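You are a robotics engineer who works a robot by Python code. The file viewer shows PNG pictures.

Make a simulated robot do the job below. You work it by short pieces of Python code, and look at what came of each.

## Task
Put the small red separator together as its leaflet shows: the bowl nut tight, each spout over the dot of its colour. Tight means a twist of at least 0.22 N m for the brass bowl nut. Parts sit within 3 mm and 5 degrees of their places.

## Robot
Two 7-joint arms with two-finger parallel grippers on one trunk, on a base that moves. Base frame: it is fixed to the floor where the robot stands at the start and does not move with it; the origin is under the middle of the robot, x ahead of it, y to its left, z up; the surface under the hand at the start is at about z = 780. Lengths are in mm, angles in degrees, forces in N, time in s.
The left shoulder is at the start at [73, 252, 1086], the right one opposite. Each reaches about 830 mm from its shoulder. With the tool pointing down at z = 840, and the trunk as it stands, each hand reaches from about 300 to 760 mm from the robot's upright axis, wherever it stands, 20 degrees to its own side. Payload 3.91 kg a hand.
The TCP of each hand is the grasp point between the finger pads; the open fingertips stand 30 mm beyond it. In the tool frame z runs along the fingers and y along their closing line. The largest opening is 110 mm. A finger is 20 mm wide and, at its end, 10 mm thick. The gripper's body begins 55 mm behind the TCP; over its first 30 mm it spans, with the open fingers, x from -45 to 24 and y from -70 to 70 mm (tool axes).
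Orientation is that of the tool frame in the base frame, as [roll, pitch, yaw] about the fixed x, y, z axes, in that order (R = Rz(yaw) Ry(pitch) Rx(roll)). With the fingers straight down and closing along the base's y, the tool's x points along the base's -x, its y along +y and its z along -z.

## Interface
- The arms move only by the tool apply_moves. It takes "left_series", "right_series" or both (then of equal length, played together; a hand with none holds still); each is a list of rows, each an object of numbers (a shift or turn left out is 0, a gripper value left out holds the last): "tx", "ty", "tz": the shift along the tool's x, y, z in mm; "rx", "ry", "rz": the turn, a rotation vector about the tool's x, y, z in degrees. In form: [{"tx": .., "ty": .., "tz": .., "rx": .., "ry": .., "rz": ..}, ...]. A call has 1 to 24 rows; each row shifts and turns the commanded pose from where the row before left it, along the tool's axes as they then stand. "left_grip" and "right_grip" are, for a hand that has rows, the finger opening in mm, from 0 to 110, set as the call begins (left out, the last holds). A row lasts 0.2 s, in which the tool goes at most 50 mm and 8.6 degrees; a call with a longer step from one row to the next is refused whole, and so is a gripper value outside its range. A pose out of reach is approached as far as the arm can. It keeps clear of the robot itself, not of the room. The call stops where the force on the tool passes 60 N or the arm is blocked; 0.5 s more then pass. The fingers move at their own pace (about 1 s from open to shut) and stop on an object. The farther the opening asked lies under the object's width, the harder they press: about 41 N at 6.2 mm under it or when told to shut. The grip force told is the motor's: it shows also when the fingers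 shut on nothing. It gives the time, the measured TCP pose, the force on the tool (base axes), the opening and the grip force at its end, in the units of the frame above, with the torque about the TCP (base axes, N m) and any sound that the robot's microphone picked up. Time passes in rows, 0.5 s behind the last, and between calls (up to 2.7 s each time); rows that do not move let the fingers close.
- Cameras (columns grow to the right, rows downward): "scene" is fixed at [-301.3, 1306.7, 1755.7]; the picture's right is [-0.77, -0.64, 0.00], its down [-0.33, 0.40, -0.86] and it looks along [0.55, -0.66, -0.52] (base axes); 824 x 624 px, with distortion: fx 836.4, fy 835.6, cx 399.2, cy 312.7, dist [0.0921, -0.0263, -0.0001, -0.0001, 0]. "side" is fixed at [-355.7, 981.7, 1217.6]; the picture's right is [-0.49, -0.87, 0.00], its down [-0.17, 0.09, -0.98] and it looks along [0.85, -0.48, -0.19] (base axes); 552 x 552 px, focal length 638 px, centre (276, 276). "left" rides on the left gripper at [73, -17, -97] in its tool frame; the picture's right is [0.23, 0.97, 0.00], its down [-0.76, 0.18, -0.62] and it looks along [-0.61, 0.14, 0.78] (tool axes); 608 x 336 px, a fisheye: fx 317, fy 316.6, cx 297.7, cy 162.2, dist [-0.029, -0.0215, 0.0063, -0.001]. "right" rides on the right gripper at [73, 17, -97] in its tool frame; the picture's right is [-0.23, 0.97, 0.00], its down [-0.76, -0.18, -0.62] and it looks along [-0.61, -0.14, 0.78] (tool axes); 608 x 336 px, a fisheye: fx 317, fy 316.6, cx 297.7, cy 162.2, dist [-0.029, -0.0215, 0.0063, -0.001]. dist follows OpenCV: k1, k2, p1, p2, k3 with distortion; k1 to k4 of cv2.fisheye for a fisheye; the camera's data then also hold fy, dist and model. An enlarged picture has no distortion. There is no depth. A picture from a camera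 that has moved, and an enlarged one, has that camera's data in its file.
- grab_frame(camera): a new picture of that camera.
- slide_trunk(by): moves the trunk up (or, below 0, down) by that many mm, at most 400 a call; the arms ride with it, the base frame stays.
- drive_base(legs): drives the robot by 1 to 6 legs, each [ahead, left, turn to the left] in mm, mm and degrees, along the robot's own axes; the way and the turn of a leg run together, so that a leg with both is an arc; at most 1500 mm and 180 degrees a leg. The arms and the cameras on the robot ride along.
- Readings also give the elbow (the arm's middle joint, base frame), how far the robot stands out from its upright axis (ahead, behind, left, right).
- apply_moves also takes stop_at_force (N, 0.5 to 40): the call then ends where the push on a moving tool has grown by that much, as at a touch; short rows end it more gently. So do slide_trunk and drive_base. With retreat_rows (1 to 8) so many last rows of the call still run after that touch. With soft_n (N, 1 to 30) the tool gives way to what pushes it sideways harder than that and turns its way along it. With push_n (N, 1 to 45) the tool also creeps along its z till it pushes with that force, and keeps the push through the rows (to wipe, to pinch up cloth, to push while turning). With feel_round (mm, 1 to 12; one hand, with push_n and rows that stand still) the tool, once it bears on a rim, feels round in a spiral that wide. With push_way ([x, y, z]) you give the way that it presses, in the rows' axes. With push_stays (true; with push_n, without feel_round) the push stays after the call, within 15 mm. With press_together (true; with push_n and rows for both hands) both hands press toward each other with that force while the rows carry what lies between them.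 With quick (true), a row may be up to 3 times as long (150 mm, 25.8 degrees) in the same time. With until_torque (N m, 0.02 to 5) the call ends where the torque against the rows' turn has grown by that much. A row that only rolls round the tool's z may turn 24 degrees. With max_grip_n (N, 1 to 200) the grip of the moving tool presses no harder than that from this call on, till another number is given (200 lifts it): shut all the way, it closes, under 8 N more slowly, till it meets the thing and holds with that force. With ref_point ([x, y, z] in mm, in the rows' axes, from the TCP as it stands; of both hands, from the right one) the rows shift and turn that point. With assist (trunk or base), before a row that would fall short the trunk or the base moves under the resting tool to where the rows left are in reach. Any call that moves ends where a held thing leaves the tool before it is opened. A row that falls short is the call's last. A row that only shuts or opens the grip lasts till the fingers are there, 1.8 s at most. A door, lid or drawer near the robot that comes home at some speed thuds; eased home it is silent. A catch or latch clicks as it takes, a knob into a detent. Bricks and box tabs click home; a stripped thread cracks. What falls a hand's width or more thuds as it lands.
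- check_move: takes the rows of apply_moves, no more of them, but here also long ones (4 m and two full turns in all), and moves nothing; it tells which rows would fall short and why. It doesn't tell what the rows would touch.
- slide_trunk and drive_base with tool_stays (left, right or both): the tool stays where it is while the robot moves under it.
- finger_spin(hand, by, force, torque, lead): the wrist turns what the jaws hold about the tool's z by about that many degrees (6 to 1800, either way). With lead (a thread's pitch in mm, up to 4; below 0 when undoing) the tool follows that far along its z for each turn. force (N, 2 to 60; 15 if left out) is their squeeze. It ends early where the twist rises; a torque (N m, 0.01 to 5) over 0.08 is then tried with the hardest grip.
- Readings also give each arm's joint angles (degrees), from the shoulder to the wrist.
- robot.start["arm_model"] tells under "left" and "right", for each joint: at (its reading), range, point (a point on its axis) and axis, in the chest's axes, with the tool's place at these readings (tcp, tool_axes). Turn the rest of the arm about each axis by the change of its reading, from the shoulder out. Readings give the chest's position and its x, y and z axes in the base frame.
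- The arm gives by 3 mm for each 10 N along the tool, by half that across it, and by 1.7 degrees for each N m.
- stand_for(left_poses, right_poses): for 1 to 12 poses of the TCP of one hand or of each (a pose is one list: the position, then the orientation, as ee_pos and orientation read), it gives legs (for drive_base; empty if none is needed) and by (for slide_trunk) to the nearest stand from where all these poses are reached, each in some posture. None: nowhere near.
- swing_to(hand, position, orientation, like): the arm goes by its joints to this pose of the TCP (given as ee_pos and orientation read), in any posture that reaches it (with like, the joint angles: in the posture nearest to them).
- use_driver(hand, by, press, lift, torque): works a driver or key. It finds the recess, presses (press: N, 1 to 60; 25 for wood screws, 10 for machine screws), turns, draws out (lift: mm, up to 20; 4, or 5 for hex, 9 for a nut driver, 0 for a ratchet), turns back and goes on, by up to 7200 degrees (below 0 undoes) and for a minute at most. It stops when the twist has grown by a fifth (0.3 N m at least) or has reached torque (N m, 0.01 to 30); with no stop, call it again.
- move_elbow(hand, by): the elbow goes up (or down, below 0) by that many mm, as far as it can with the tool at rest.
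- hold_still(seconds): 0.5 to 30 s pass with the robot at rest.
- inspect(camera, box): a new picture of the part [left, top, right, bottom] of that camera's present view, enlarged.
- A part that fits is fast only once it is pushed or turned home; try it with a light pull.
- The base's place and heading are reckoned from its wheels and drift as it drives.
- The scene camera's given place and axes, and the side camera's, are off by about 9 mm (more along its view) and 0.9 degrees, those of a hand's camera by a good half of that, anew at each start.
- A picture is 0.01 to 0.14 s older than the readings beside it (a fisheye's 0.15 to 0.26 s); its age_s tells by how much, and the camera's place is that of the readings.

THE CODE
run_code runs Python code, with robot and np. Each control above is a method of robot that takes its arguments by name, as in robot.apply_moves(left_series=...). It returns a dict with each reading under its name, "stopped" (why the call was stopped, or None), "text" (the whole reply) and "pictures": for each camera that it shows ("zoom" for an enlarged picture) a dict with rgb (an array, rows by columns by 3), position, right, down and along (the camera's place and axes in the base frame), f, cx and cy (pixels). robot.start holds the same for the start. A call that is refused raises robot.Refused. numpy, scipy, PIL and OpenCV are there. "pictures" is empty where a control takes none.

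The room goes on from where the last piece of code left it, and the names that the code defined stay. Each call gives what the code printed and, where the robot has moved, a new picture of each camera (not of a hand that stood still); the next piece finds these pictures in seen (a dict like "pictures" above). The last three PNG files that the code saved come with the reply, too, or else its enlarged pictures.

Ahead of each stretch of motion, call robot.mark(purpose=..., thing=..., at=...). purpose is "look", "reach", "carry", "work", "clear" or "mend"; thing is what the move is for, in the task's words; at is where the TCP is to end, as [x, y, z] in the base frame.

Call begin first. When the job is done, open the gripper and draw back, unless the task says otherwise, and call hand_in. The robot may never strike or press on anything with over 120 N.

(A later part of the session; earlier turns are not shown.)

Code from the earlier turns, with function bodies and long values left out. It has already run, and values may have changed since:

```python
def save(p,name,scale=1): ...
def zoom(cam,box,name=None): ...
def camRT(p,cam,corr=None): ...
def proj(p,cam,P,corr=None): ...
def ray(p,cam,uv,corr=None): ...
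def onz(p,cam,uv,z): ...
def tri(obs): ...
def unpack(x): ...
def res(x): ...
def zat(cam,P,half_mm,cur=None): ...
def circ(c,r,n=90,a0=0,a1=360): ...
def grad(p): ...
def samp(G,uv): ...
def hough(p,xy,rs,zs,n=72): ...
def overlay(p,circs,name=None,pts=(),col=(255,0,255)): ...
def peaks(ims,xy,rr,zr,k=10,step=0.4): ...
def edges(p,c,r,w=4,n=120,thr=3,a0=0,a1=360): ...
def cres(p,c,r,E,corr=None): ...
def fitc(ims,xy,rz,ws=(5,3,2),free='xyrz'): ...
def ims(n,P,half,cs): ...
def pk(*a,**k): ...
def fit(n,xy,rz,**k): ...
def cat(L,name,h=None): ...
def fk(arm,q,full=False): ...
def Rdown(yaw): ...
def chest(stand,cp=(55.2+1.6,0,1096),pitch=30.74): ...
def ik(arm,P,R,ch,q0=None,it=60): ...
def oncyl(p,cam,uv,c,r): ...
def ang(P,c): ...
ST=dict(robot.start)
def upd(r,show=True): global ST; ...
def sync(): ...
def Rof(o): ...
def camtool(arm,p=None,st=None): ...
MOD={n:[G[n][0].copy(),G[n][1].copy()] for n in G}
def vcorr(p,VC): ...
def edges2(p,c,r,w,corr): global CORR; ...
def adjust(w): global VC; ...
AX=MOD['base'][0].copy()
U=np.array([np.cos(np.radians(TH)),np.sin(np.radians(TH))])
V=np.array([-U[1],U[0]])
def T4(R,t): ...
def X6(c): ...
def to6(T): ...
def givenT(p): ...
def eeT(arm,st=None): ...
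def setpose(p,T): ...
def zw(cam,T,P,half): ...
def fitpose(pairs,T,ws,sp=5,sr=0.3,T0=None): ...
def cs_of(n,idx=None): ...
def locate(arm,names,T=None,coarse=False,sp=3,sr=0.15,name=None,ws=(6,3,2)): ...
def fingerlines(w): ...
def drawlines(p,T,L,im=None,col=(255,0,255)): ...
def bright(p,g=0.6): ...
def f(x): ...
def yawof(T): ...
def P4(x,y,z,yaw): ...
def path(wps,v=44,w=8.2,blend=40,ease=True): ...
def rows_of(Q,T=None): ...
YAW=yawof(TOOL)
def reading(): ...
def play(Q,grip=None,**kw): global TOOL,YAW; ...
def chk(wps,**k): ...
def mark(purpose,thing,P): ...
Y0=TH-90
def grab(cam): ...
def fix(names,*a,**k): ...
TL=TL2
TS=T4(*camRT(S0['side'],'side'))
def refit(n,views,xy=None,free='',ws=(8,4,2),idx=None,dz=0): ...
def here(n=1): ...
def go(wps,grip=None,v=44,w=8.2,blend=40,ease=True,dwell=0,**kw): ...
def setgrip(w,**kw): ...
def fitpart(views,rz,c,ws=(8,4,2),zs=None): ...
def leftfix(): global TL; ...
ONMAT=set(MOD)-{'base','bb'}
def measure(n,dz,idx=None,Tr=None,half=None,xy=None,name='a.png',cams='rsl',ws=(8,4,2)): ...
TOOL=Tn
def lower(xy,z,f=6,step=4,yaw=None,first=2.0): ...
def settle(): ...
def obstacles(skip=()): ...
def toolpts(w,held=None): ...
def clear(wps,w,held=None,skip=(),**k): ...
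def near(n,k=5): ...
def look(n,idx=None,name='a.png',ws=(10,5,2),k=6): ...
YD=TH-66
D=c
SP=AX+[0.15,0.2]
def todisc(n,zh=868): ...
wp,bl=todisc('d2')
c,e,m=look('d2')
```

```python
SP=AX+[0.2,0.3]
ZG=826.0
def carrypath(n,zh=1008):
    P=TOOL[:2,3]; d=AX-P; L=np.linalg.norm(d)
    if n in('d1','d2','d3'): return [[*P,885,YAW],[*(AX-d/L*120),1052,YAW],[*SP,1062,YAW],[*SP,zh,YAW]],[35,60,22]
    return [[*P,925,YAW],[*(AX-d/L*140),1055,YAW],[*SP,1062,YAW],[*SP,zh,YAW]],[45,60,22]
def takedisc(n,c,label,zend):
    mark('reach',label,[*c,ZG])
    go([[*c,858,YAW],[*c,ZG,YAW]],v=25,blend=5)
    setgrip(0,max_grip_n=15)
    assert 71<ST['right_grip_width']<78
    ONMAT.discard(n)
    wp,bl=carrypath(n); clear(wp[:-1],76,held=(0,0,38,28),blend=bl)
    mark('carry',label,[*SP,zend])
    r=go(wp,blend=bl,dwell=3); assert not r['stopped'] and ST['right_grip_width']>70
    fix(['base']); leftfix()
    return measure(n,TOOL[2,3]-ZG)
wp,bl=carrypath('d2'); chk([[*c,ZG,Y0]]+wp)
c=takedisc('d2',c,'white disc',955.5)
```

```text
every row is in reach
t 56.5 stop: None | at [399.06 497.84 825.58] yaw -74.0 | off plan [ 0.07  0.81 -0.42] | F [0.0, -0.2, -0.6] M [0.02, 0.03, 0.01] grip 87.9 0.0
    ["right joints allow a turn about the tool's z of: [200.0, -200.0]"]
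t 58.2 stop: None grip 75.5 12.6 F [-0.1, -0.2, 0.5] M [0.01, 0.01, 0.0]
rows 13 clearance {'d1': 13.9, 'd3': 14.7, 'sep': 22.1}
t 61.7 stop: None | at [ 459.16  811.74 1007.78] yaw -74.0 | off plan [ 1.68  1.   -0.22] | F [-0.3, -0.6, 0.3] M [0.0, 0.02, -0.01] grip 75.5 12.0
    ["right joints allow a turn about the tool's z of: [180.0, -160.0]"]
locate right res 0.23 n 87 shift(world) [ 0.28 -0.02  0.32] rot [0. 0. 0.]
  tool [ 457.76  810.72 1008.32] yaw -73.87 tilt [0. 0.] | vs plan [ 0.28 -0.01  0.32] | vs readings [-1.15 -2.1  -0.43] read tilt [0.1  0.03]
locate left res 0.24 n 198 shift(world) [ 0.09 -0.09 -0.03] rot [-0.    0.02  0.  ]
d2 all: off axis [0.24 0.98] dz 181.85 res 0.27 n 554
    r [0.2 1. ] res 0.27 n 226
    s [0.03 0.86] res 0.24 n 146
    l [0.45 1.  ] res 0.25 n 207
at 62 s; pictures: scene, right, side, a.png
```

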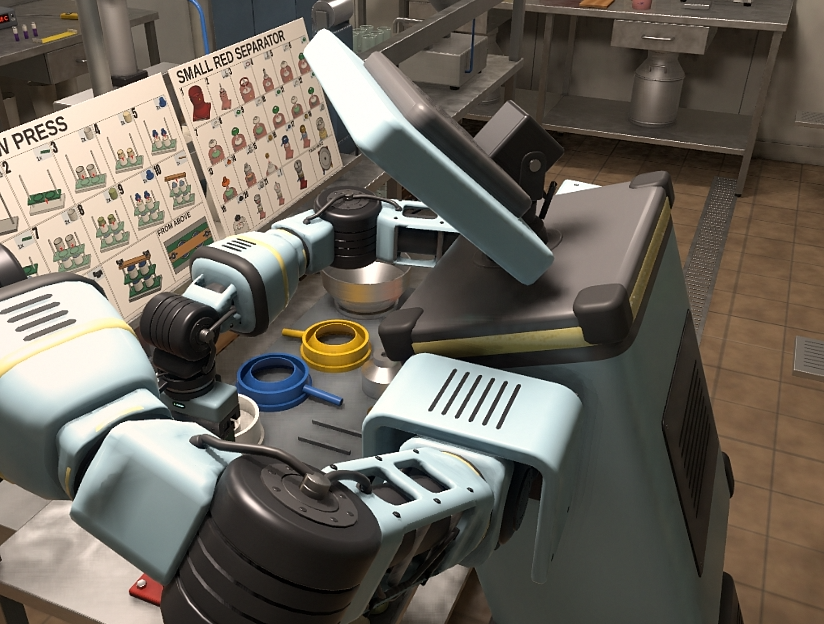

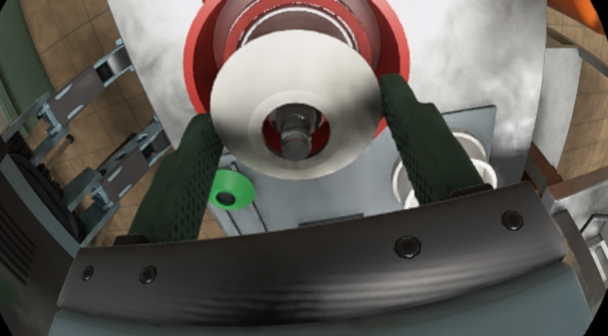

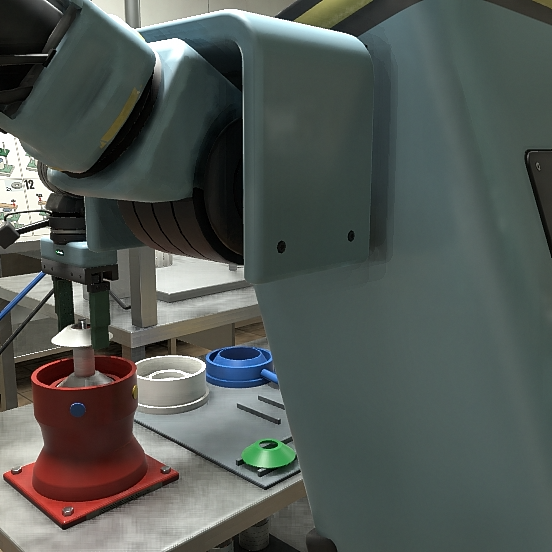

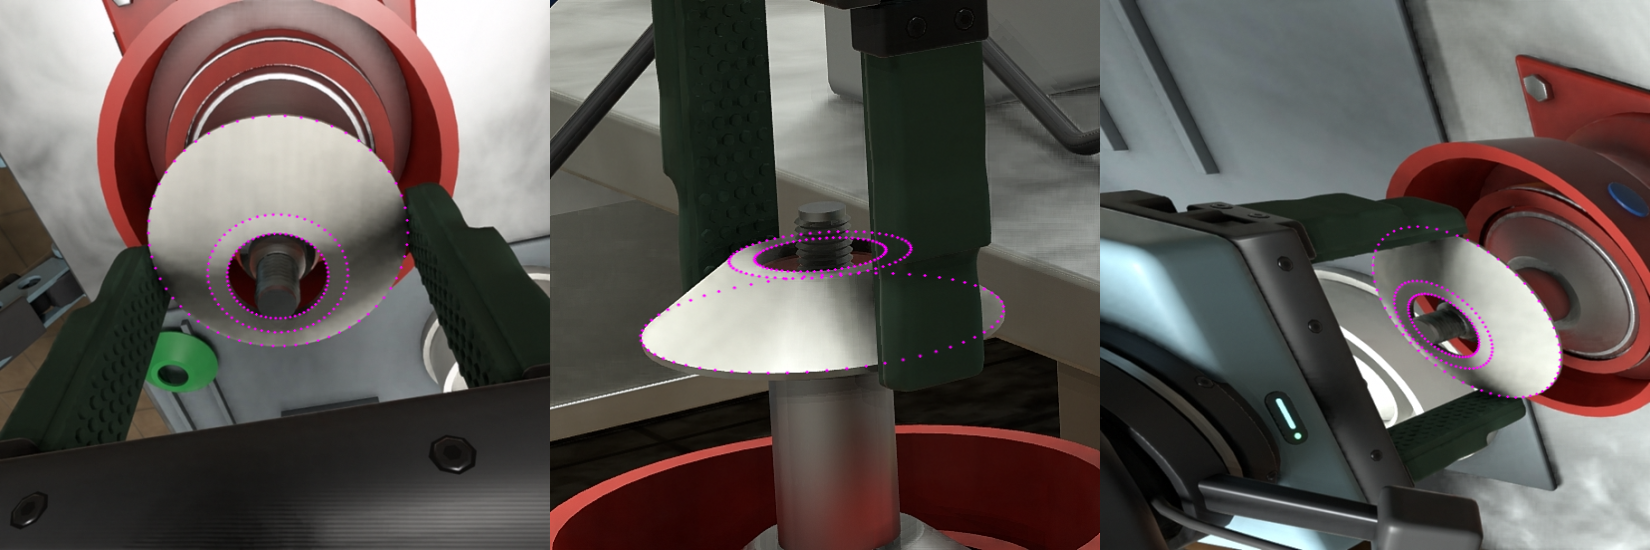

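```python
def putdisc(n,c,zend,label,dz_exp):
    r=lower(TOOL[:2,3]+SP-c[:2],zend,f=4,step=5)
    return r
def release_disc(n,label,dz_exp,w=88):
    mark('clear',label,[*AX,1058]); setgrip(w); settle()
    fix(['base']); leftfix()
    return measure(n,dz_exp,name='b.png',ws=(10,5,2))
r=putdisc('d2',c,955.5,'white disc',121)
assert not r['stopped']
c=release_disc('d2','white disc',121)
```

```text
t 64.5 stop: None | at [458.96 810.54 955.68] yaw -74.0 | off plan [1.24 0.49 0.18] | F [-0.1, -1.2, -0.2] M [0.01, -0.02, -0.01] grip 75.5 11.7
    ["right joints allow a turn about the tool's z of: [180.0, -160.0]"]
t 65.1 stop: None grip 88.1 0.1 F [-1.0, -0.1, 0.2] M [-0.01, -0.04, 0.0]
locate right res 0.25 n 110 shift(world) [ 0.27 -0.88  0.27] rot [0. 0. 0.]
  tool [458.   809.16 955.77] yaw -73.87 tilt [0. 0.] | vs plan [ 0.28 -0.88  0.27] | vs readings [-1.13 -1.17 -0.09] read tilt [0.1  0.03]
locate left res 0.27 n 131 shift(world) [-0.13  0.03  0.1 ] rot [-0. -0. -0.]
d2 all: off axis [ 0.41 -0.43] dz 121.38 res 0.29 n 401
    r [ 0.38 -0.42] res 0.28 n 150
    s [ 0.28 -0.4 ] res 0.24 n 100
    l [ 0.52 -0.46] res 0.25 n 155
at 66 s; pictures: scene, right, side, b.png
```

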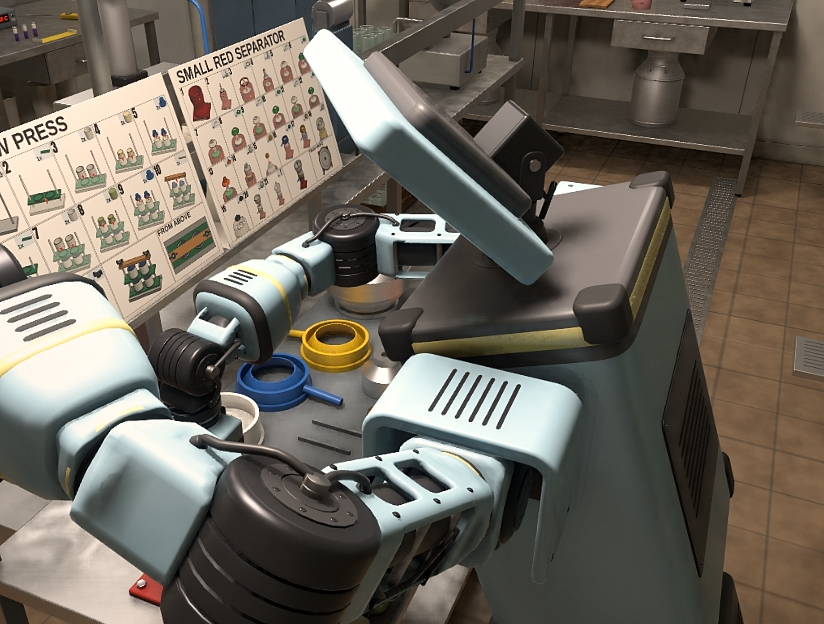

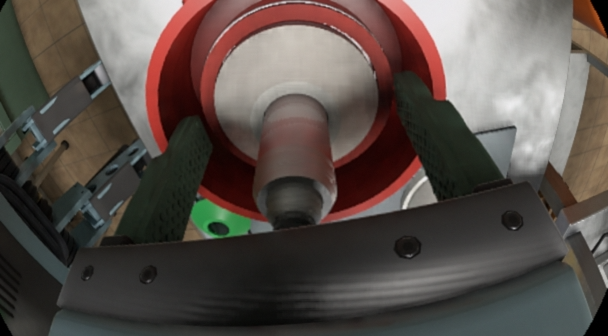

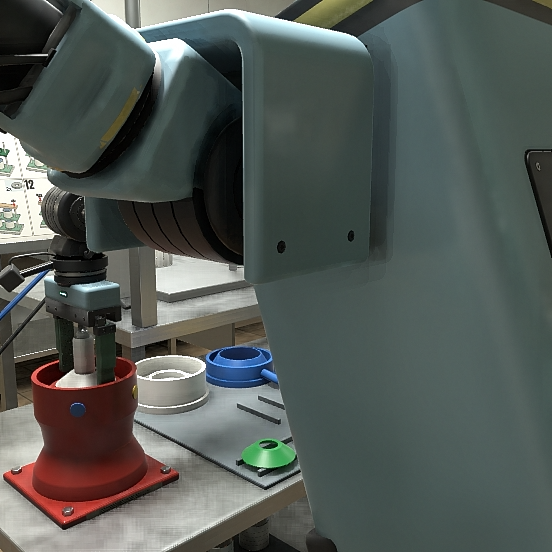

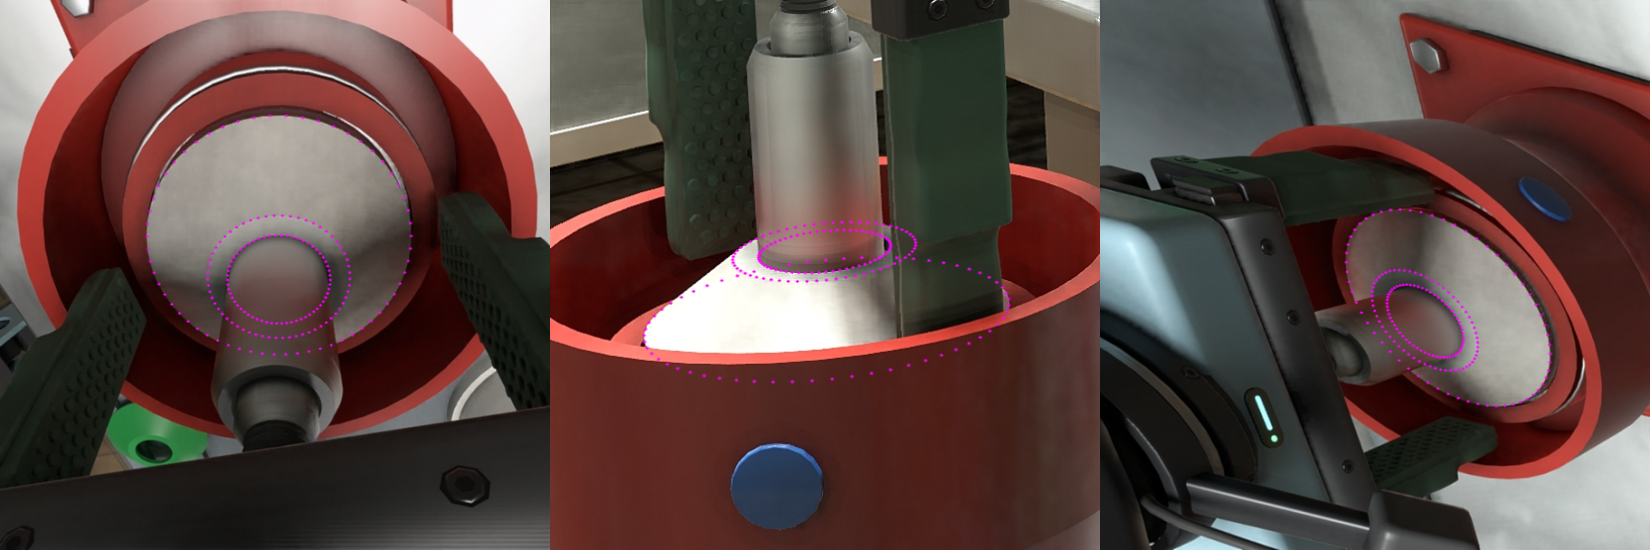

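```python
DZ=[c[2]]
def lower(xy,z,f=6,step=4,yaw=None,first=2.0,drift=(0,0)):
    yaw=YAW if yaw is None else yaw; z0=TOOL[2,3]; n=max(2,int(np.ceil((z0-first-z)/step)))
    Q=np.array([[xy[0]+drift[0]*k,xy[1]+drift[1]*k,z0-first+(z-z0+first)*k,yaw] for k in np.linspace(0,1,n+1)])
    return play(Q,stop_at_force=f)
def cycle(n,label):
    dz=DZ[-1]+4.0; zend=max(955.5,ZG+dz+1.0)
    wp,bl=todisc(n); P=MOD[n][0]
    clear(wp[1:]+[[*P,ZG,Y0]],88,skip=(n,'sep'),blend=bl[1:]+[5])
    cw,cb=carrypath(n)
    mark('reach',label,[*P,ZG])
    r=go(wp,grip=88,blend=bl,dwell=3); assert not r['stopped']
    c,e,m=look(n,name='c.png'); assert e<0.6 and m>120 and np.linalg.norm(c-P)<3
    c=takedisc(n,c,label,zend); assert np.linalg.norm(c[:2]-SP)<3 and abs(c[2]-(TOOL[2,3]-ZG))<1.5
    k=(TOOL[2,3]-zend)/53
    r=lower(TOOL[:2,3]+SP-c[:2],zend,f=4,step=5,drift=(-0.2*k,0.6*k))
    assert TOOL[2,3]<zend+3
    c=release_disc(n,label,dz); DZ.append(c[2]); print('stack',np.round(DZ,1))
def precheck(n):
    global TOOL
    wp,bl=todisc(n); P=MOD[n][0]; T0=TOOL.copy()
    Q1=path(wp+[[*P,ZG,Y0]],blend=bl+[5]); TOOL=T4(Rdown(Y0),[*P,ZG]); cw,cb=carrypath(n); Q2=path(cw,blend=cb); clear(cw[:-1],76,held=(0,0,38,28),blend=cb,skip=(n,)); TOOL=T0
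    Q=np.vstack([Q1[np.linspace(0,len(Q1)-1,12).round().astype(int)],Q2[np.linspace(0,len(Q2)-1,12).round().astype(int)]])
    t=robot.check_move(right_series=rows_of(Q)[0])['text']; print(n,t); return t.startswith('every')
if precheck('d1'): cycle('d1','green disc')
```

```text
rows 11 clearance {'sep': 22.1}
d1 every row is in reach
rows 12 clearance {}
t 68.7 stop: None | at [373.66 586.04 867.68] yaw -74.0 | off plan [-0.37  2.64 -0.32] | F [0.8, 0.2, 0.3] M [-0.01, -0.02, 0.02] grip 88.1 0.0
    ["right joints allow a turn about the tool's z of: [170.0, -200.0]"]
locate right res 0.29 n 233 shift(world) [ 0.86 -0.53  0.17] rot [ 0.03 -0.01  0.01]
  tool [374.87 582.91 868.14] yaw -73.88 tilt [-0.01  0.03] | vs plan [ 0.84 -0.49  0.14] | vs readings [ 1.43 -2.58 -0.4 ] read tilt [0.1  0.03]
d1 at [374.83 583.18] moved [ 0.8  -0.21] res 0.24 n 224
t 69.9 stop: None | at [374.26 585.24 824.68] yaw -74.0 | off plan [-0.58  2.05 -1.32] | F [-0.6, -0.1, 0.2] M [0.01, 0.02, 0.01] grip 88.1 0.1
    ["right joints allow a turn about the tool's z of: [190.0, -210.0]"]
t 71.6 stop: None grip 75.2 12.5 F [-0.2, 0.2, -0.3] M [0.02, 0.0, 0.0]
rows 11 clearance {'sep': 22.1}
t 74.7 stop: None | at [ 456.76  813.74 1007.18] yaw -74.0 | off plan [-0.72  3.   -0.82] | F [-0.4, 0.2, -0.5] M [0.01, 0.01, 0.0] grip 75.2 12.1
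    ["right joints allow a turn about the tool's z of: [180.0, -160.0]"]
locate right res 0.23 n 86 shift(world) [-1.18  1.95  0.02] rot [ 0.02 -0.01 -0.  ]
  tool [ 456.28  812.72 1008.  ] yaw -73.88 tilt [-0.01  0.02] | vs plan [-1.2   1.98 -0.  ] | vs readings [-0.7  -1.39  1.28] read tilt [0.1  0.03]
locate left res 0.25 n 172 shift(world) [0.01 0.02 0.07] rot [0.   0.01 0.  ]
d1 all: off axis [-0.87  1.66] dz 181.33 res 0.59 n 401
    r [-0.99  1.52] res 0.71 n 167
    s [-1.11  1.82] res 0.26 n 152
    l [-0.39  1.66] res 0.24 n 163
t 77.5 stop: None | at [457.56 813.74 955.08] yaw -74.0 | off plan [ 0.4   1.78 -0.42] | F [-0.4, 0.5, -0.1] M [0.0, 0.02, -0.01] grip 75.2 12.6
    ["right joints allow a turn about the tool's z of: [180.0, -160.0]"]
t 78.1 stop: None grip 88.1 0.1 F [-0.2, 0.0, -0.5] M [0.0, -0.01, 0.01]
locate right res 0.25 n 107 shift(world) [ 0.19 -0.33 -0.81] rot [0.01 0.   0.  ]
  tool [457.35 811.64 954.68] yaw -73.87 tilt [0.   0.01] | vs plan [ 0.2  -0.32 -0.82] | vs readings [-0.18 -2.04 -0.01] read tilt [0. 0.]
locate left res 0.26 n 133 shift(world) [-0.02 -0.04 -0.  ] rot [0.   0.01 0.  ]
d1 all: off axis [0.08 0.89] dz 125.37 res 0.25 n 384
    r [0.04 0.88] res 0.24 n 137
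    s [-0.    0.93] res 0.31 n 115
    l [0.17 0.88] res 0.23 n 133
stack [121.4 125.4]
at 79 s; pictures: scene, side, c.png, a.png, b.png
```

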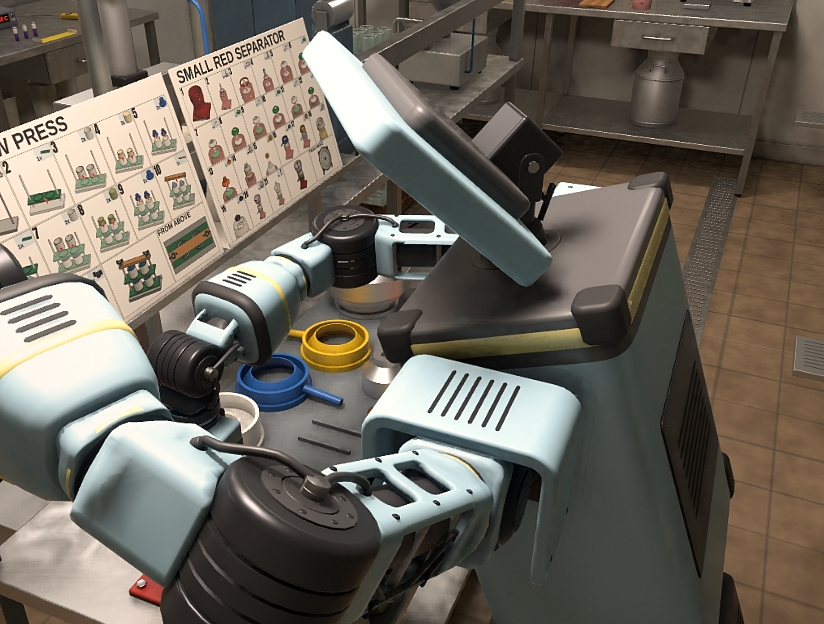

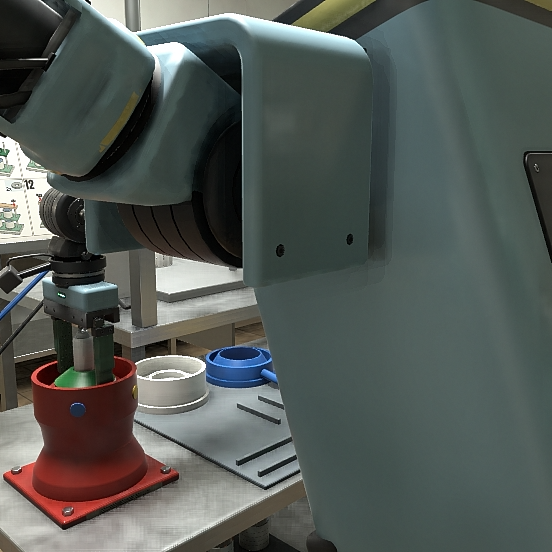

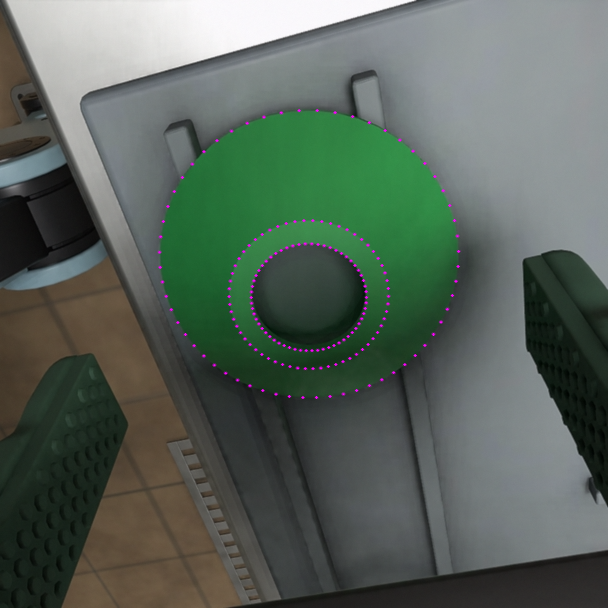

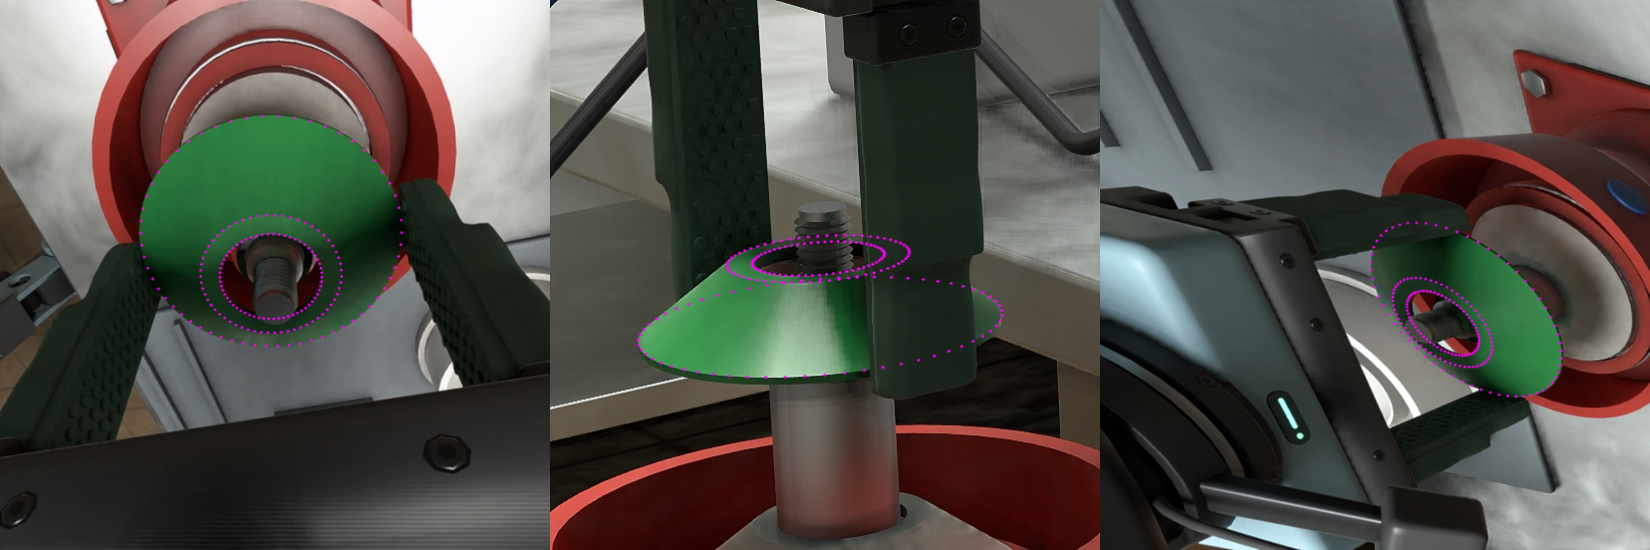

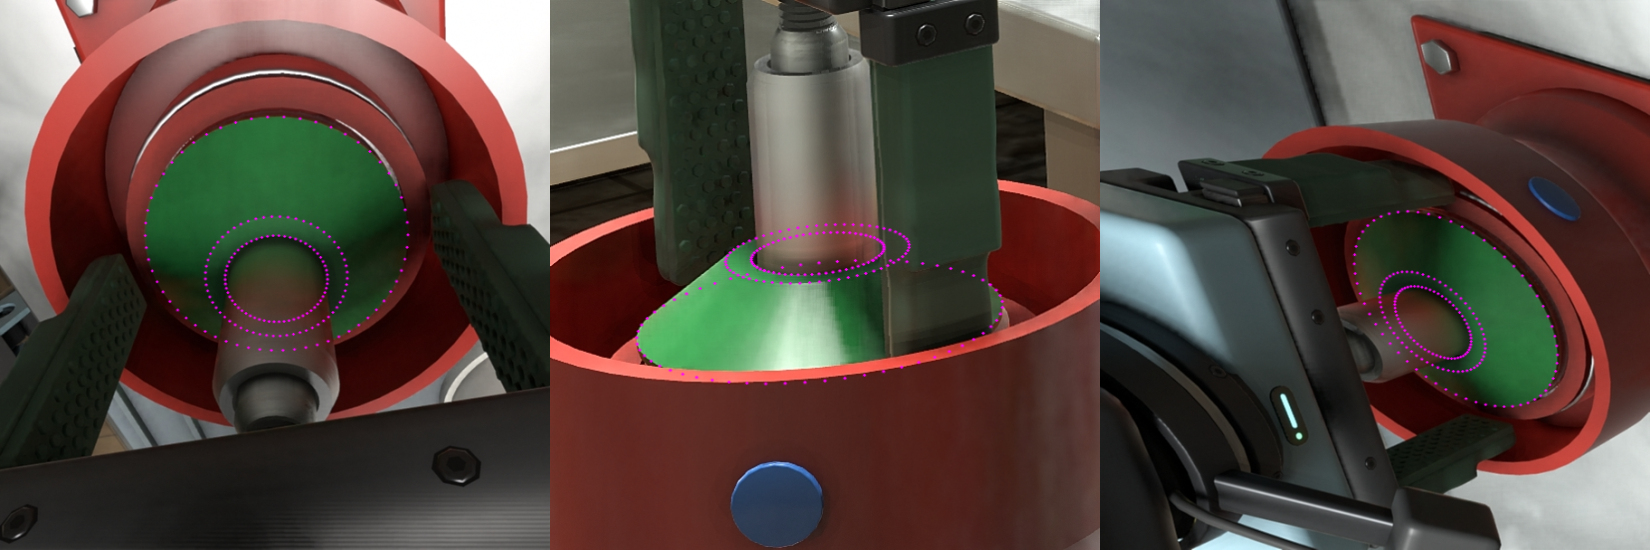

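```python
if precheck('d3'): cycle('d3','white disc')
```

```text
rows 14 clearance {'d4': 14.6, 'nut': 15.2, 'sep': 22.1}
d3 every row is in reach
rows 15 clearance {'nut': 10.6}
t 82.3 stop: None | at [424.26 411.04 868.98] yaw -74.0 | off plan [0.22 0.59 0.98] | F [0.4, 0.7, -0.9] M [-0.03, 0.0, 0.05] grip 88.1 0.1
    ["right joints allow a turn about the tool's z of: [180.0, -170.0]"]
locate right res 0.24 n 289 shift(world) [ 0.34 -0.56 -0.05] rot [ 0.   -0.01 -0.01]
  tool [424.36 409.89 867.94] yaw -73.87 tilt [-0.01  0.  ] | vs plan [ 0.32 -0.56 -0.06] | vs readings [-0.06 -1.84 -0.3 ] read tilt [0. 0.]
d3 at [424.07 410.57] moved [0.04 0.12] res 0.24 n 245
t 83.4 stop: None | at [424.36 413.24 825.88] yaw -74.0 | off plan [ 0.28  2.66 -0.12] | F [0.4, 0.4, -0.5] M [-0.03, 0.01, 0.02] grip 88.1 0.1
    ["right joints allow a turn about the tool's z of: [190.0, -180.0]"]
t 85.1 stop: None grip 75.2 12.3 F [0.4, 0.0, 0.1] M [-0.03, 0.0, 0.01]
rows 14 clearance {'d4': 14.7, 'nut': 15.2, 'sep': 22.1}
t 88.8 stop: None | at [ 457.26  813.34 1008.08] yaw -74.0 | off plan [-0.22  2.6   0.08] | F [0.3, -0.5, -0.9] M [0.0, -0.02, 0.03] grip 75.2 12.4
    ["right joints allow a turn about the tool's z of: [180.0, -160.0]"]
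locate right res 0.24 n 86 shift(world) [ 0.17  0.97 -0.04] rot [0.01 0.   0.  ]
  tool [ 457.65  811.72 1007.95] yaw -73.87 tilt [0.   0.01] | vs plan [ 0.17  0.98 -0.05] | vs readings [-0.75 -2.12  0.22] read tilt [ 0.08 -0.29]
locate left res 0.24 n 155 shift(world) [0.07 0.   0.04] rot [0. 0. 0.]
d3 all: off axis [0.4  0.94] dz 180.93 res 0.50 n 510
    r [0.34 0.82] res 0.43 n 217
    s [0.09 1.08] res 0.29 n 138
    l [0.6  1.03] res 0.28 n 193
t 91.4 stop: None | at [456.46 812.44 957.98] yaw -74.0 | off plan [-0.8   0.77  1.61] | F [0.4, -1.1, -0.2] M [0.0, -0.03, 0.01] grip 75.2 12.2
    ["right joints allow a turn about the tool's z of: [180.0, -160.0]"]
t 91.9 stop: None grip 88.3 0.0 F [0.5, -0.2, -0.4] M [0.03, 0.01, -0.02]
locate right res 0.24 n 110 shift(world) [-0.86 -0.02  0.28] rot [-0.   -0.01 -0.  ]
  tool [456.38 811.64 956.65] yaw -73.88 tilt [-0. -0.] | vs plan [-0.87 -0.03  0.28] | vs readings [-0.41 -0.92 -0.72] read tilt [ 0.08 -0.29]
locate left res 0.32 n 115 shift(world) [-0.11  0.02  0.13] rot [-0.  0. -0.]
d3 all: off axis [-0.81  0.82] dz 129.38 res 0.40 n 380
    r [-0.88  0.73] res 0.48 n 141
    s [-0.93  0.87] res 0.22 n 119
    l [-0.65  0.91] res 0.32 n 146
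stack [121.4 125.4 129.4]
at 92 s; pictures: scene, side, c.png, a.png, b.png
```

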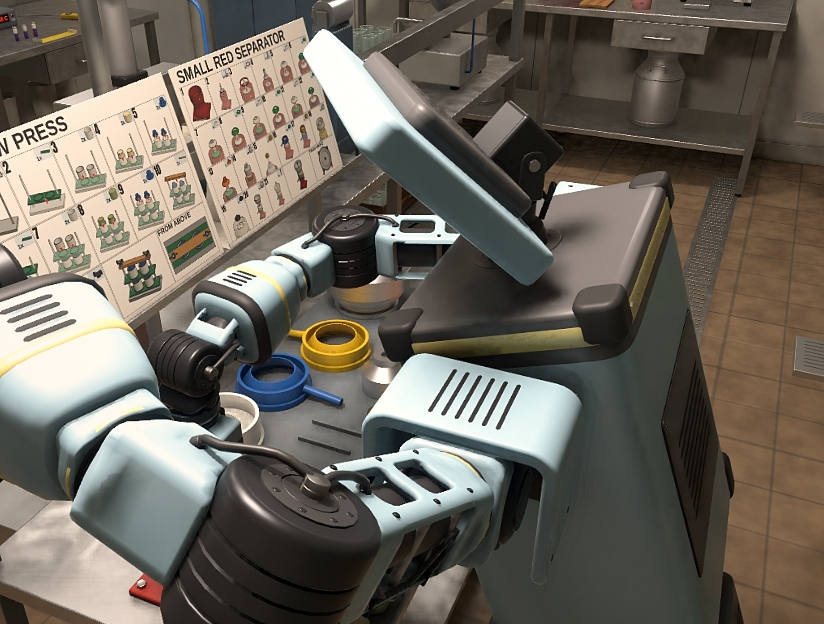

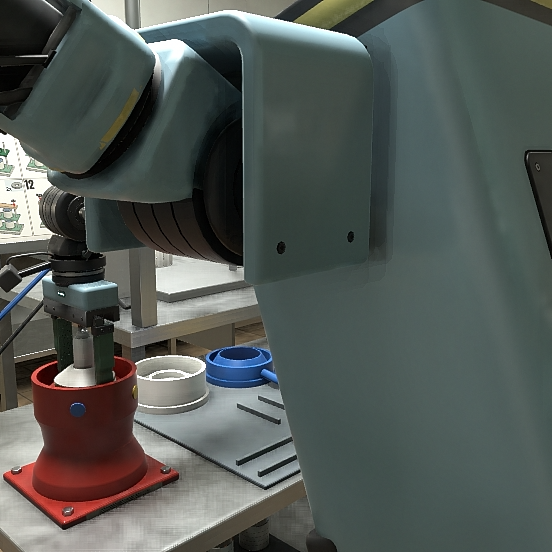

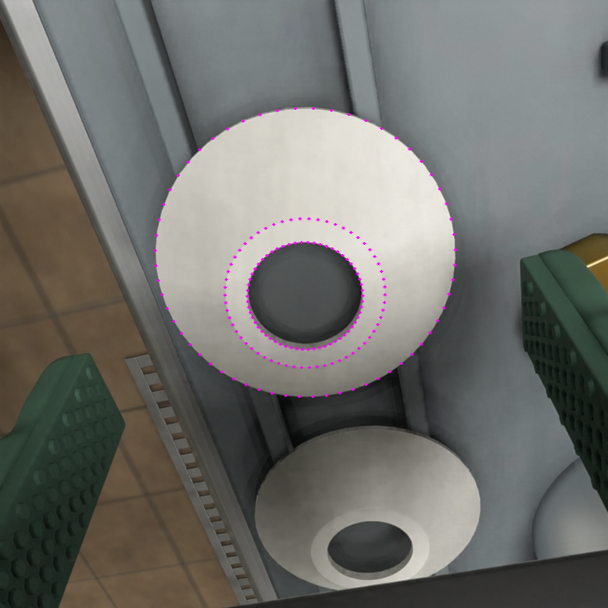

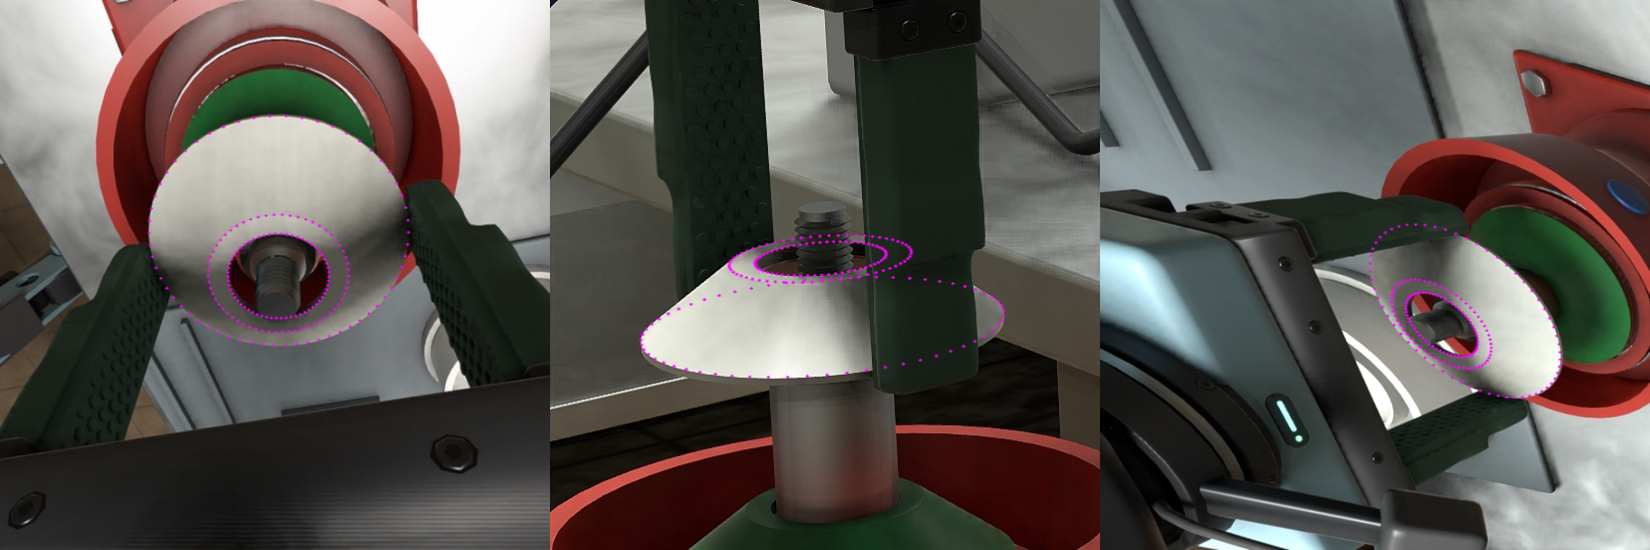

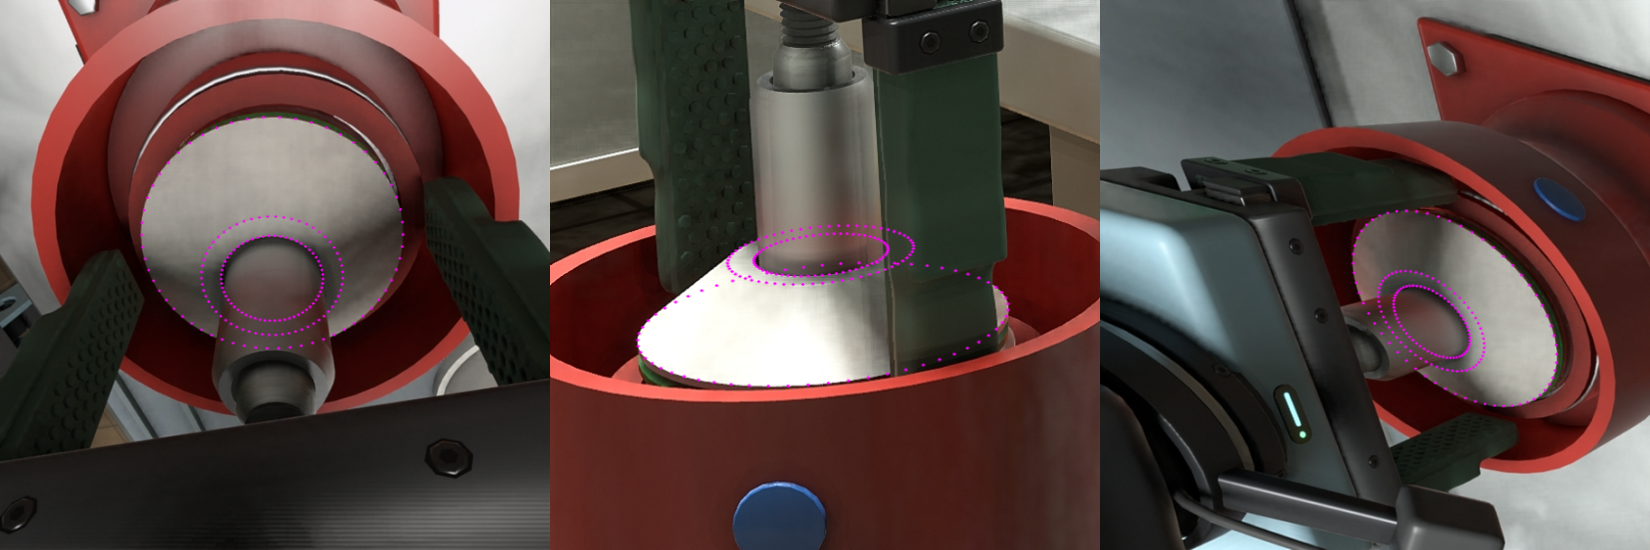

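```python
def boxlines(x0,x1,y0,y1,z0,z1):
    L=[]
    for x in(x0,x1):
        for y in(y0,y1): L.append(((x,y,z0),(x,y,z1)))
        for z in(z0,z1): L.append(((x,y0,z),(x,y1,z)))
    for y in(y0,y1):
        for z in(z0,z1): L.append(((x0,y,z),(x1,y,z)))
    return L
sv=bright(zw('side',TS,TOOL[:3,3]+[0,0,75],95)); lv=bright(zw('left',TL,TOOL[:3,3]+[0,0,70],90))
L=boxlines(-45,24,-55,55,-55,-85)
cat([drawlines(sv,TOOL,L),drawlines(lv,TOOL,L)],'a.png',h=800)
```

```text
at 92 s; pictures: a.png
```

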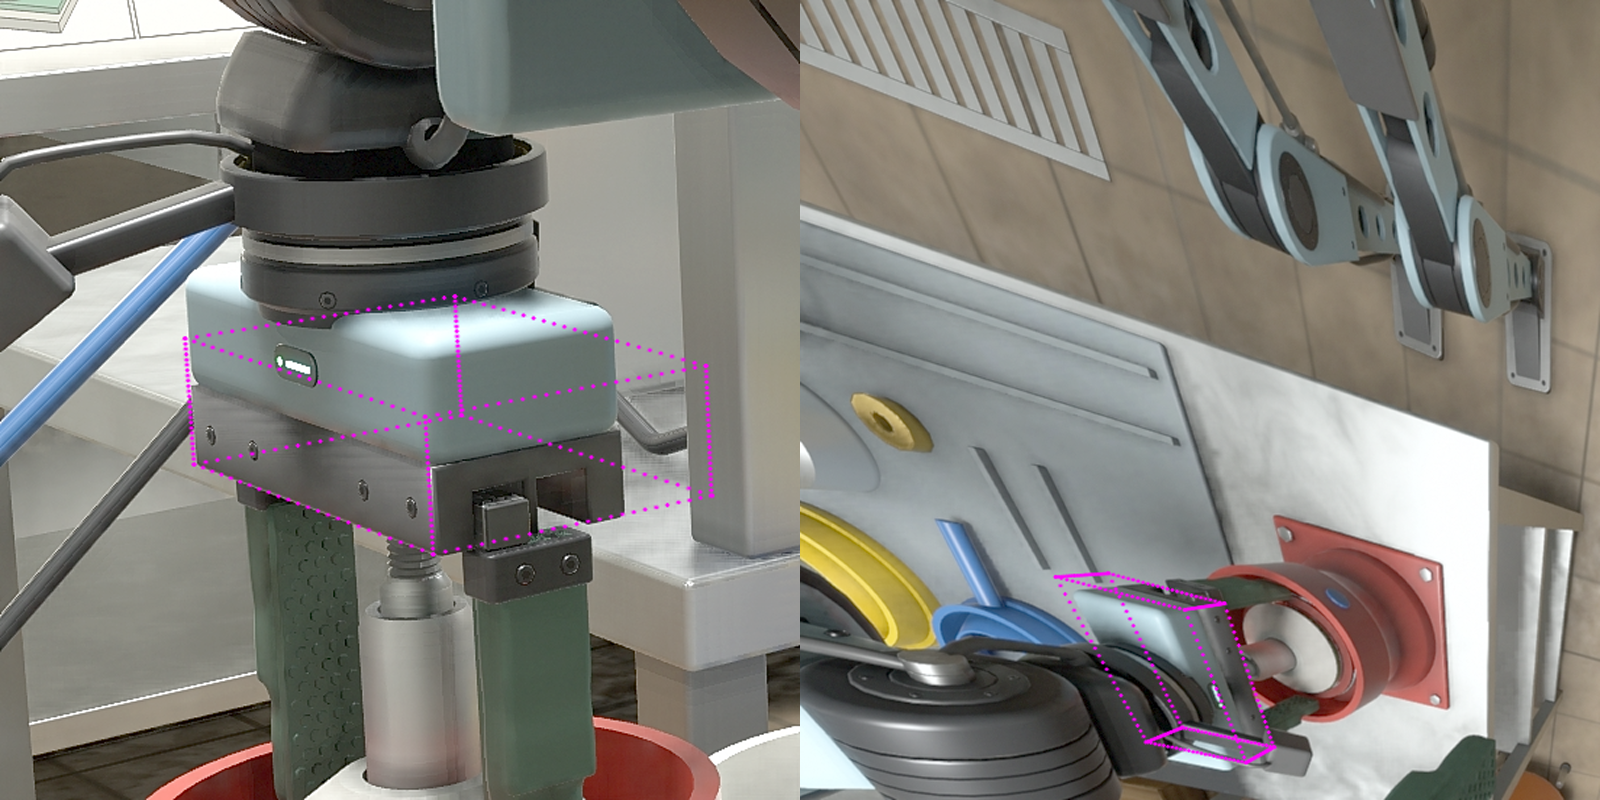

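```python
def toolpts(w,held=None):
    P=[]
    for s in(1,-1):
        P+=[(x,s*(w/2+t),z) for x in(-10,0,10) for t in(0,10) for z in(30,15)]+[(x,s*(w/2+15),3) for x in(-10,0,10)]+[(x,s*(w/2+15),-40) for x in(-15,0,15)]
    P+=[(x,y,-55) for x in np.linspace(-24,24,5) for y in np.linspace(-55,55,12)]+[(-45,y,-55) for y in(-30,0,30)]
    P+=[(x,y,z) for x,z in((50,-85),(70,-80),(95,-100)) for y in(-5,17,40)]
    if held is not None:
        cx,cy,r,zb=held; P+=[(cx+k*r*np.cos(a),cy+k*r*np.sin(a),zb) for a in np.linspace(0,6.28,24) for k in(0.3,0.65,1)]
    return np.array(P,float)
YP={'d4':Y0+15}
def todisc(n,zh=868):
    P=MOD[n][0]; x0=TOOL[:2,3]; d=P-x0; L=np.linalg.norm(d); Y=YP.get(n,Y0)
    if n=='d4': return [[*x0,1058,YAW],[*(x0+d/L*130),1045,YAW+(Y-YAW)*0.4],[*P,915,Y],[*P,zh,Y]],[28,60,25]
    if n=='d5': return [[*x0,1058,YAW],[*(x0+d/L*130),1050,YAW+(Y-YAW)*0.4],[*(P+V*60),965,Y],[*P,935,Y],[*P,zh,Y]],[28,60,40,25]
    return [[*x0,1058,YAW],[*(x0+d/L*130),1050,YAW+(Y-YAW)*0.4],[*(P+V*50),975,Y],[*P,925,Y],[*P,zh,Y]],[28,60,40,25]
def carrypath(n,zh=1008):
    P=TOOL[:2,3]; d=AX-P; L=np.linalg.norm(d)
    if n=='d4': return [[*P,895,YAW],[*(AX-d/L*130),1052,Y0],[*SP,1062,Y0],[*SP,zh,Y0]],[30,60,22]
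    if n=='d5': return [[*P,935,YAW],[*(P+V*70),965,YAW],[*(AX-d/L*140),1055,Y0],[*SP,1062,Y0],[*SP,zh,Y0]],[35,30,60,22]
    return [[*P,925,YAW],[*(P+V*60),975,YAW],[*(AX-d/L*140),1055,Y0],[*SP,1062,Y0],[*SP,zh,Y0]],[40,35,60,22]
def precheck(n):
    global TOOL,YAW
    wp,bl=todisc(n); P=MOD[n][0]; T0=TOOL.copy(); y0=YAW; Y=YP.get(n,Y0)
    clear(wp+[[*P,ZG,Y]],88,skip=(n,'sep'),blend=bl+[5])
    Q1=path(wp+[[*P,ZG,Y]],blend=bl+[5]); TOOL=T4(Rdown(Y),[*P,ZG]); YAW=Y; cw,cb=carrypath(n); Q2=path(cw,blend=cb); clear(cw[:-1],76,held=(0,0,38,28),blend=cb,skip=(n,)); TOOL=T0; YAW=y0
    Q=np.vstack([Q1[np.linspace(0,len(Q1)-1,12).round().astype(int)],Q2[np.linspace(0,len(Q2)-1,12).round().astype(int)]])
    t=robot.check_move(right_series=rows_of(Q)[0])['text']; print(n,t); return t.startswith('every')
def cycle(n,label):
    dz=DZ[-1]+4.0; zend=max(955.5,ZG+dz+1.0)
    wp,bl=todisc(n); P=MOD[n][0]
    mark('reach',label,[*P,ZG])
    r=go(wp,grip=88,blend=bl,dwell=3); assert not r['stopped']
    c,e,m=look(n,name='c.png'); assert e<0.6 and m>120 and np.linalg.norm(c-P)<3
    c=takedisc(n,c,label,zend); assert np.linalg.norm(c[:2]-SP)<3 and abs(c[2]-(TOOL[2,3]-ZG))<1.8
    r=lower(TOOL[:2,3]+SP-c[:2],zend,f=4,step=5)
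    assert TOOL[2,3]<zend+3
    c=release_disc(n,label,dz); DZ.append(c[2]); print('stack',np.round(DZ,1))
for n in ('d5','d4','d6','d7','d8'): precheck(n)
```

```text
rows 21 clearance {'plug': 8.5, 'hood': 18.7}
rows 18 clearance {'plug': 12.7, 'd4': 14.0, 'd6': 14.6, 'hood': 22.9, 'sep': 23.8}
d5 every row is in reach
rows 18 clearance {'hood': 11.7}
rows 16 clearance {'d5': 14.6, 'hood': 15.1, 'sep': 22.4}
d4 every row is in reach
rows 23 clearance {}
rows 20 clearance {'d5': 14.0, 'd7': 14.5, 'sep': 23.8}
d6 every row is in reach
rows 25 clearance {'orange': 23.2}
rows 22 clearance {'d6': 14.0, 'd8': 14.6, 'sep': 23.8}
d7 every row is in reach
rows 27 clearance {'float': 23.3}
rows 24 clearance {'d7': 14.0, 'sep': 23.8}
d8 every row is in reach
at 92 s; pictures: scene, side
```

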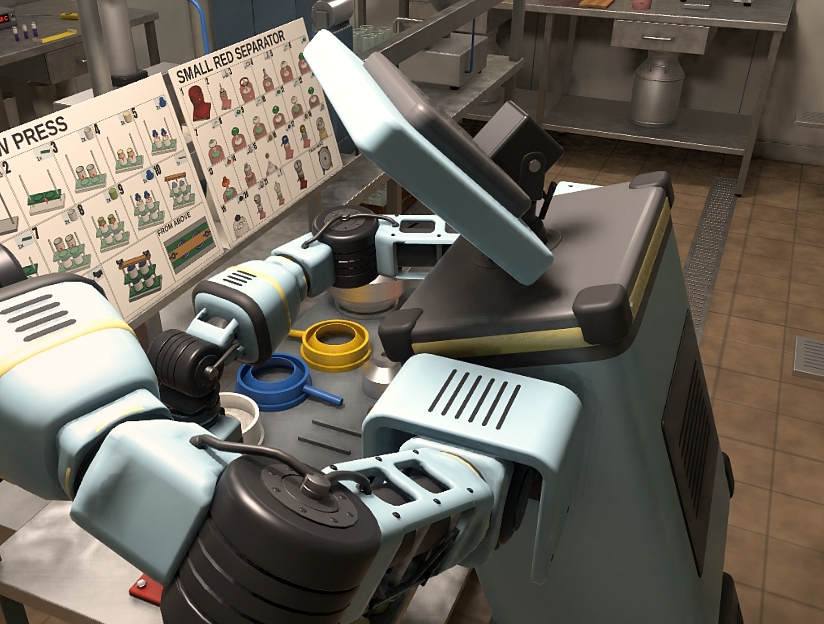

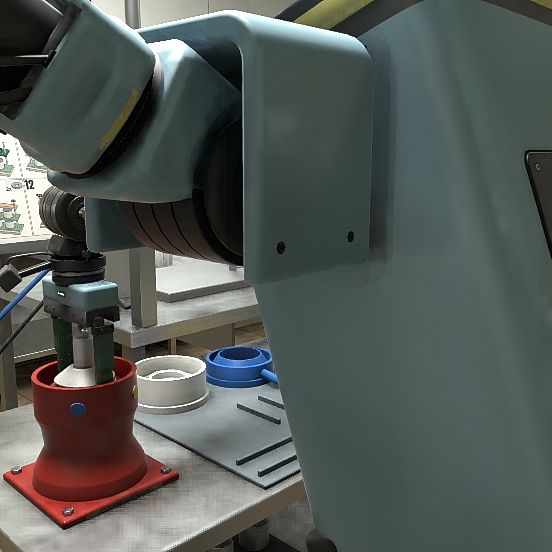

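```python
def go(wps,grip=None,v=44,w=8.2,blend=40,ease=True,dwell=0,**kw):
    Q=path(wps,v,w,blend,ease)
    if len(Q)>24: Q=path(wps,49.5,8.5,blend,ease)
    assert len(Q)<=24,len(Q)
    if dwell and len(Q)+dwell<=24: Q=np.vstack([Q]+[Q[-1:]]*dwell); dwell=0
    r=play(Q,grip,**kw)
    if dwell and not r['stopped']: settle()
    return r
cycle('d5','green disc')
```

```text
t 97.1 stop: None | at [472.06 237.34 868.28] yaw -74.0 | off plan [-1.97 -0.2   0.28] | F [-0.5, 0.3, -0.2] M [-0.04, -0.04, 0.0] grip 88.3 0.0
    ["right joints allow a turn about the tool's z of: [220.0, -120.0]"]
locate right res 0.24 n 352 shift(world) [ 0.08 -0.9   1.26] rot [-0.05 -0.01 -0.01]
  tool [474.09 236.55 869.32] yaw -73.87 tilt [-0.01 -0.05] | vs plan [ 0.06 -0.98  1.32] | vs readings [ 1.73 -1.15  0.8 ] read tilt [ 0.08 -0.29]
d5 at [474.04 237.57] moved [0.01 0.04] res 0.25 n 233
t 98.2 stop: None | at [472.16 240.94 825.58] yaw -74.0 | off plan [-1.88  3.36 -0.42] | F [-0.3, -0.2, -0.8] M [0.05, -0.02, 0.0] grip 88.3 0.0
    ["right joints allow a turn about the tool's z of: [210.0, -120.0]"]
t 99.8 stop: None grip 75.5 12.3 F [0.2, -0.6, 0.5] M [0.0, -0.04, 0.02]
rows 18 clearance {'plug': 12.7, 'd4': 14.0, 'd6': 14.7, 'hood': 22.8, 'sep': 23.8}
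t 104.3 stop: None | at [ 458.66  814.54 1005.28] yaw -74.0 | off plan [ 1.18  3.8  -2.72] | F [0.2, -0.4, 0.4] M [0.0, -0.02, -0.01] grip 75.5 12.4
    ["right joints allow a turn about the tool's z of: [180.0, -160.0]"]
locate right res 0.24 n 86 shift(world) [-0.37  1.43 -1.25] rot [ 0.01 -0.    0.  ]
  tool [ 457.1   812.19 1006.74] yaw -73.87 tilt [-0.    0.01] | vs plan [-0.38  1.45 -1.26] | vs readings [-1.37 -1.98  1.27] read tilt [ 0.08 -0.29]
locate left res 0.24 n 148 shift(world) [ 0.08 -0.09 -0.01] rot [-0.  0. -0.]
d5 all: off axis [0.01 0.94] dz 180.73 res 0.47 n 471
    r [-0.1   0.81] res 0.30 n 192
    s [-0.17  1.07] res 0.25 n 148
    l [0.23 1.04] res 0.24 n 164
t 106.7 stop: None | at [459.66 812.54 960.58] yaw -74.0 | off plan [2.36 0.99 0.19] | F [-0.3, 0.5, 1.0] M [0.01, 0.01, -0.03] grip 75.5 12.7
    ["right joints allow a turn about the tool's z of: [180.0, -160.0]"]
t 107.2 stop: None grip 88.2 0.1 F [-1.2, 0.3, 0.5] M [0.01, 0.03, 0.01]
locate right res 0.22 n 111 shift(world) [ 0.12 -0.36 -0.11] rot [-0.  0. -0.]
  tool [457.42 811.18 960.28] yaw -73.87 tilt [ 0. -0.] | vs plan [ 0.12 -0.37 -0.11] | vs readings [-1.51 -1.88 -0.03] read tilt [ 0.08 -0.29]
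locate left res 0.27 n 135 shift(world) [-0.09  0.04  0.04] rot [ 0. -0.  0.]
d5 all: off axis [0.33 0.02] dz 133.37 res 0.40 n 320
    r [ 0.29 -0.07] res 0.43 n 104
    s [0.23 0.05] res 0.23 n 123
    l [0.48 0.02] res 0.40 n 93
stack [121.4 125.4 129.4 133.4]
at 108 s; pictures: scene, right, side, c.png, a.png, b.png
```

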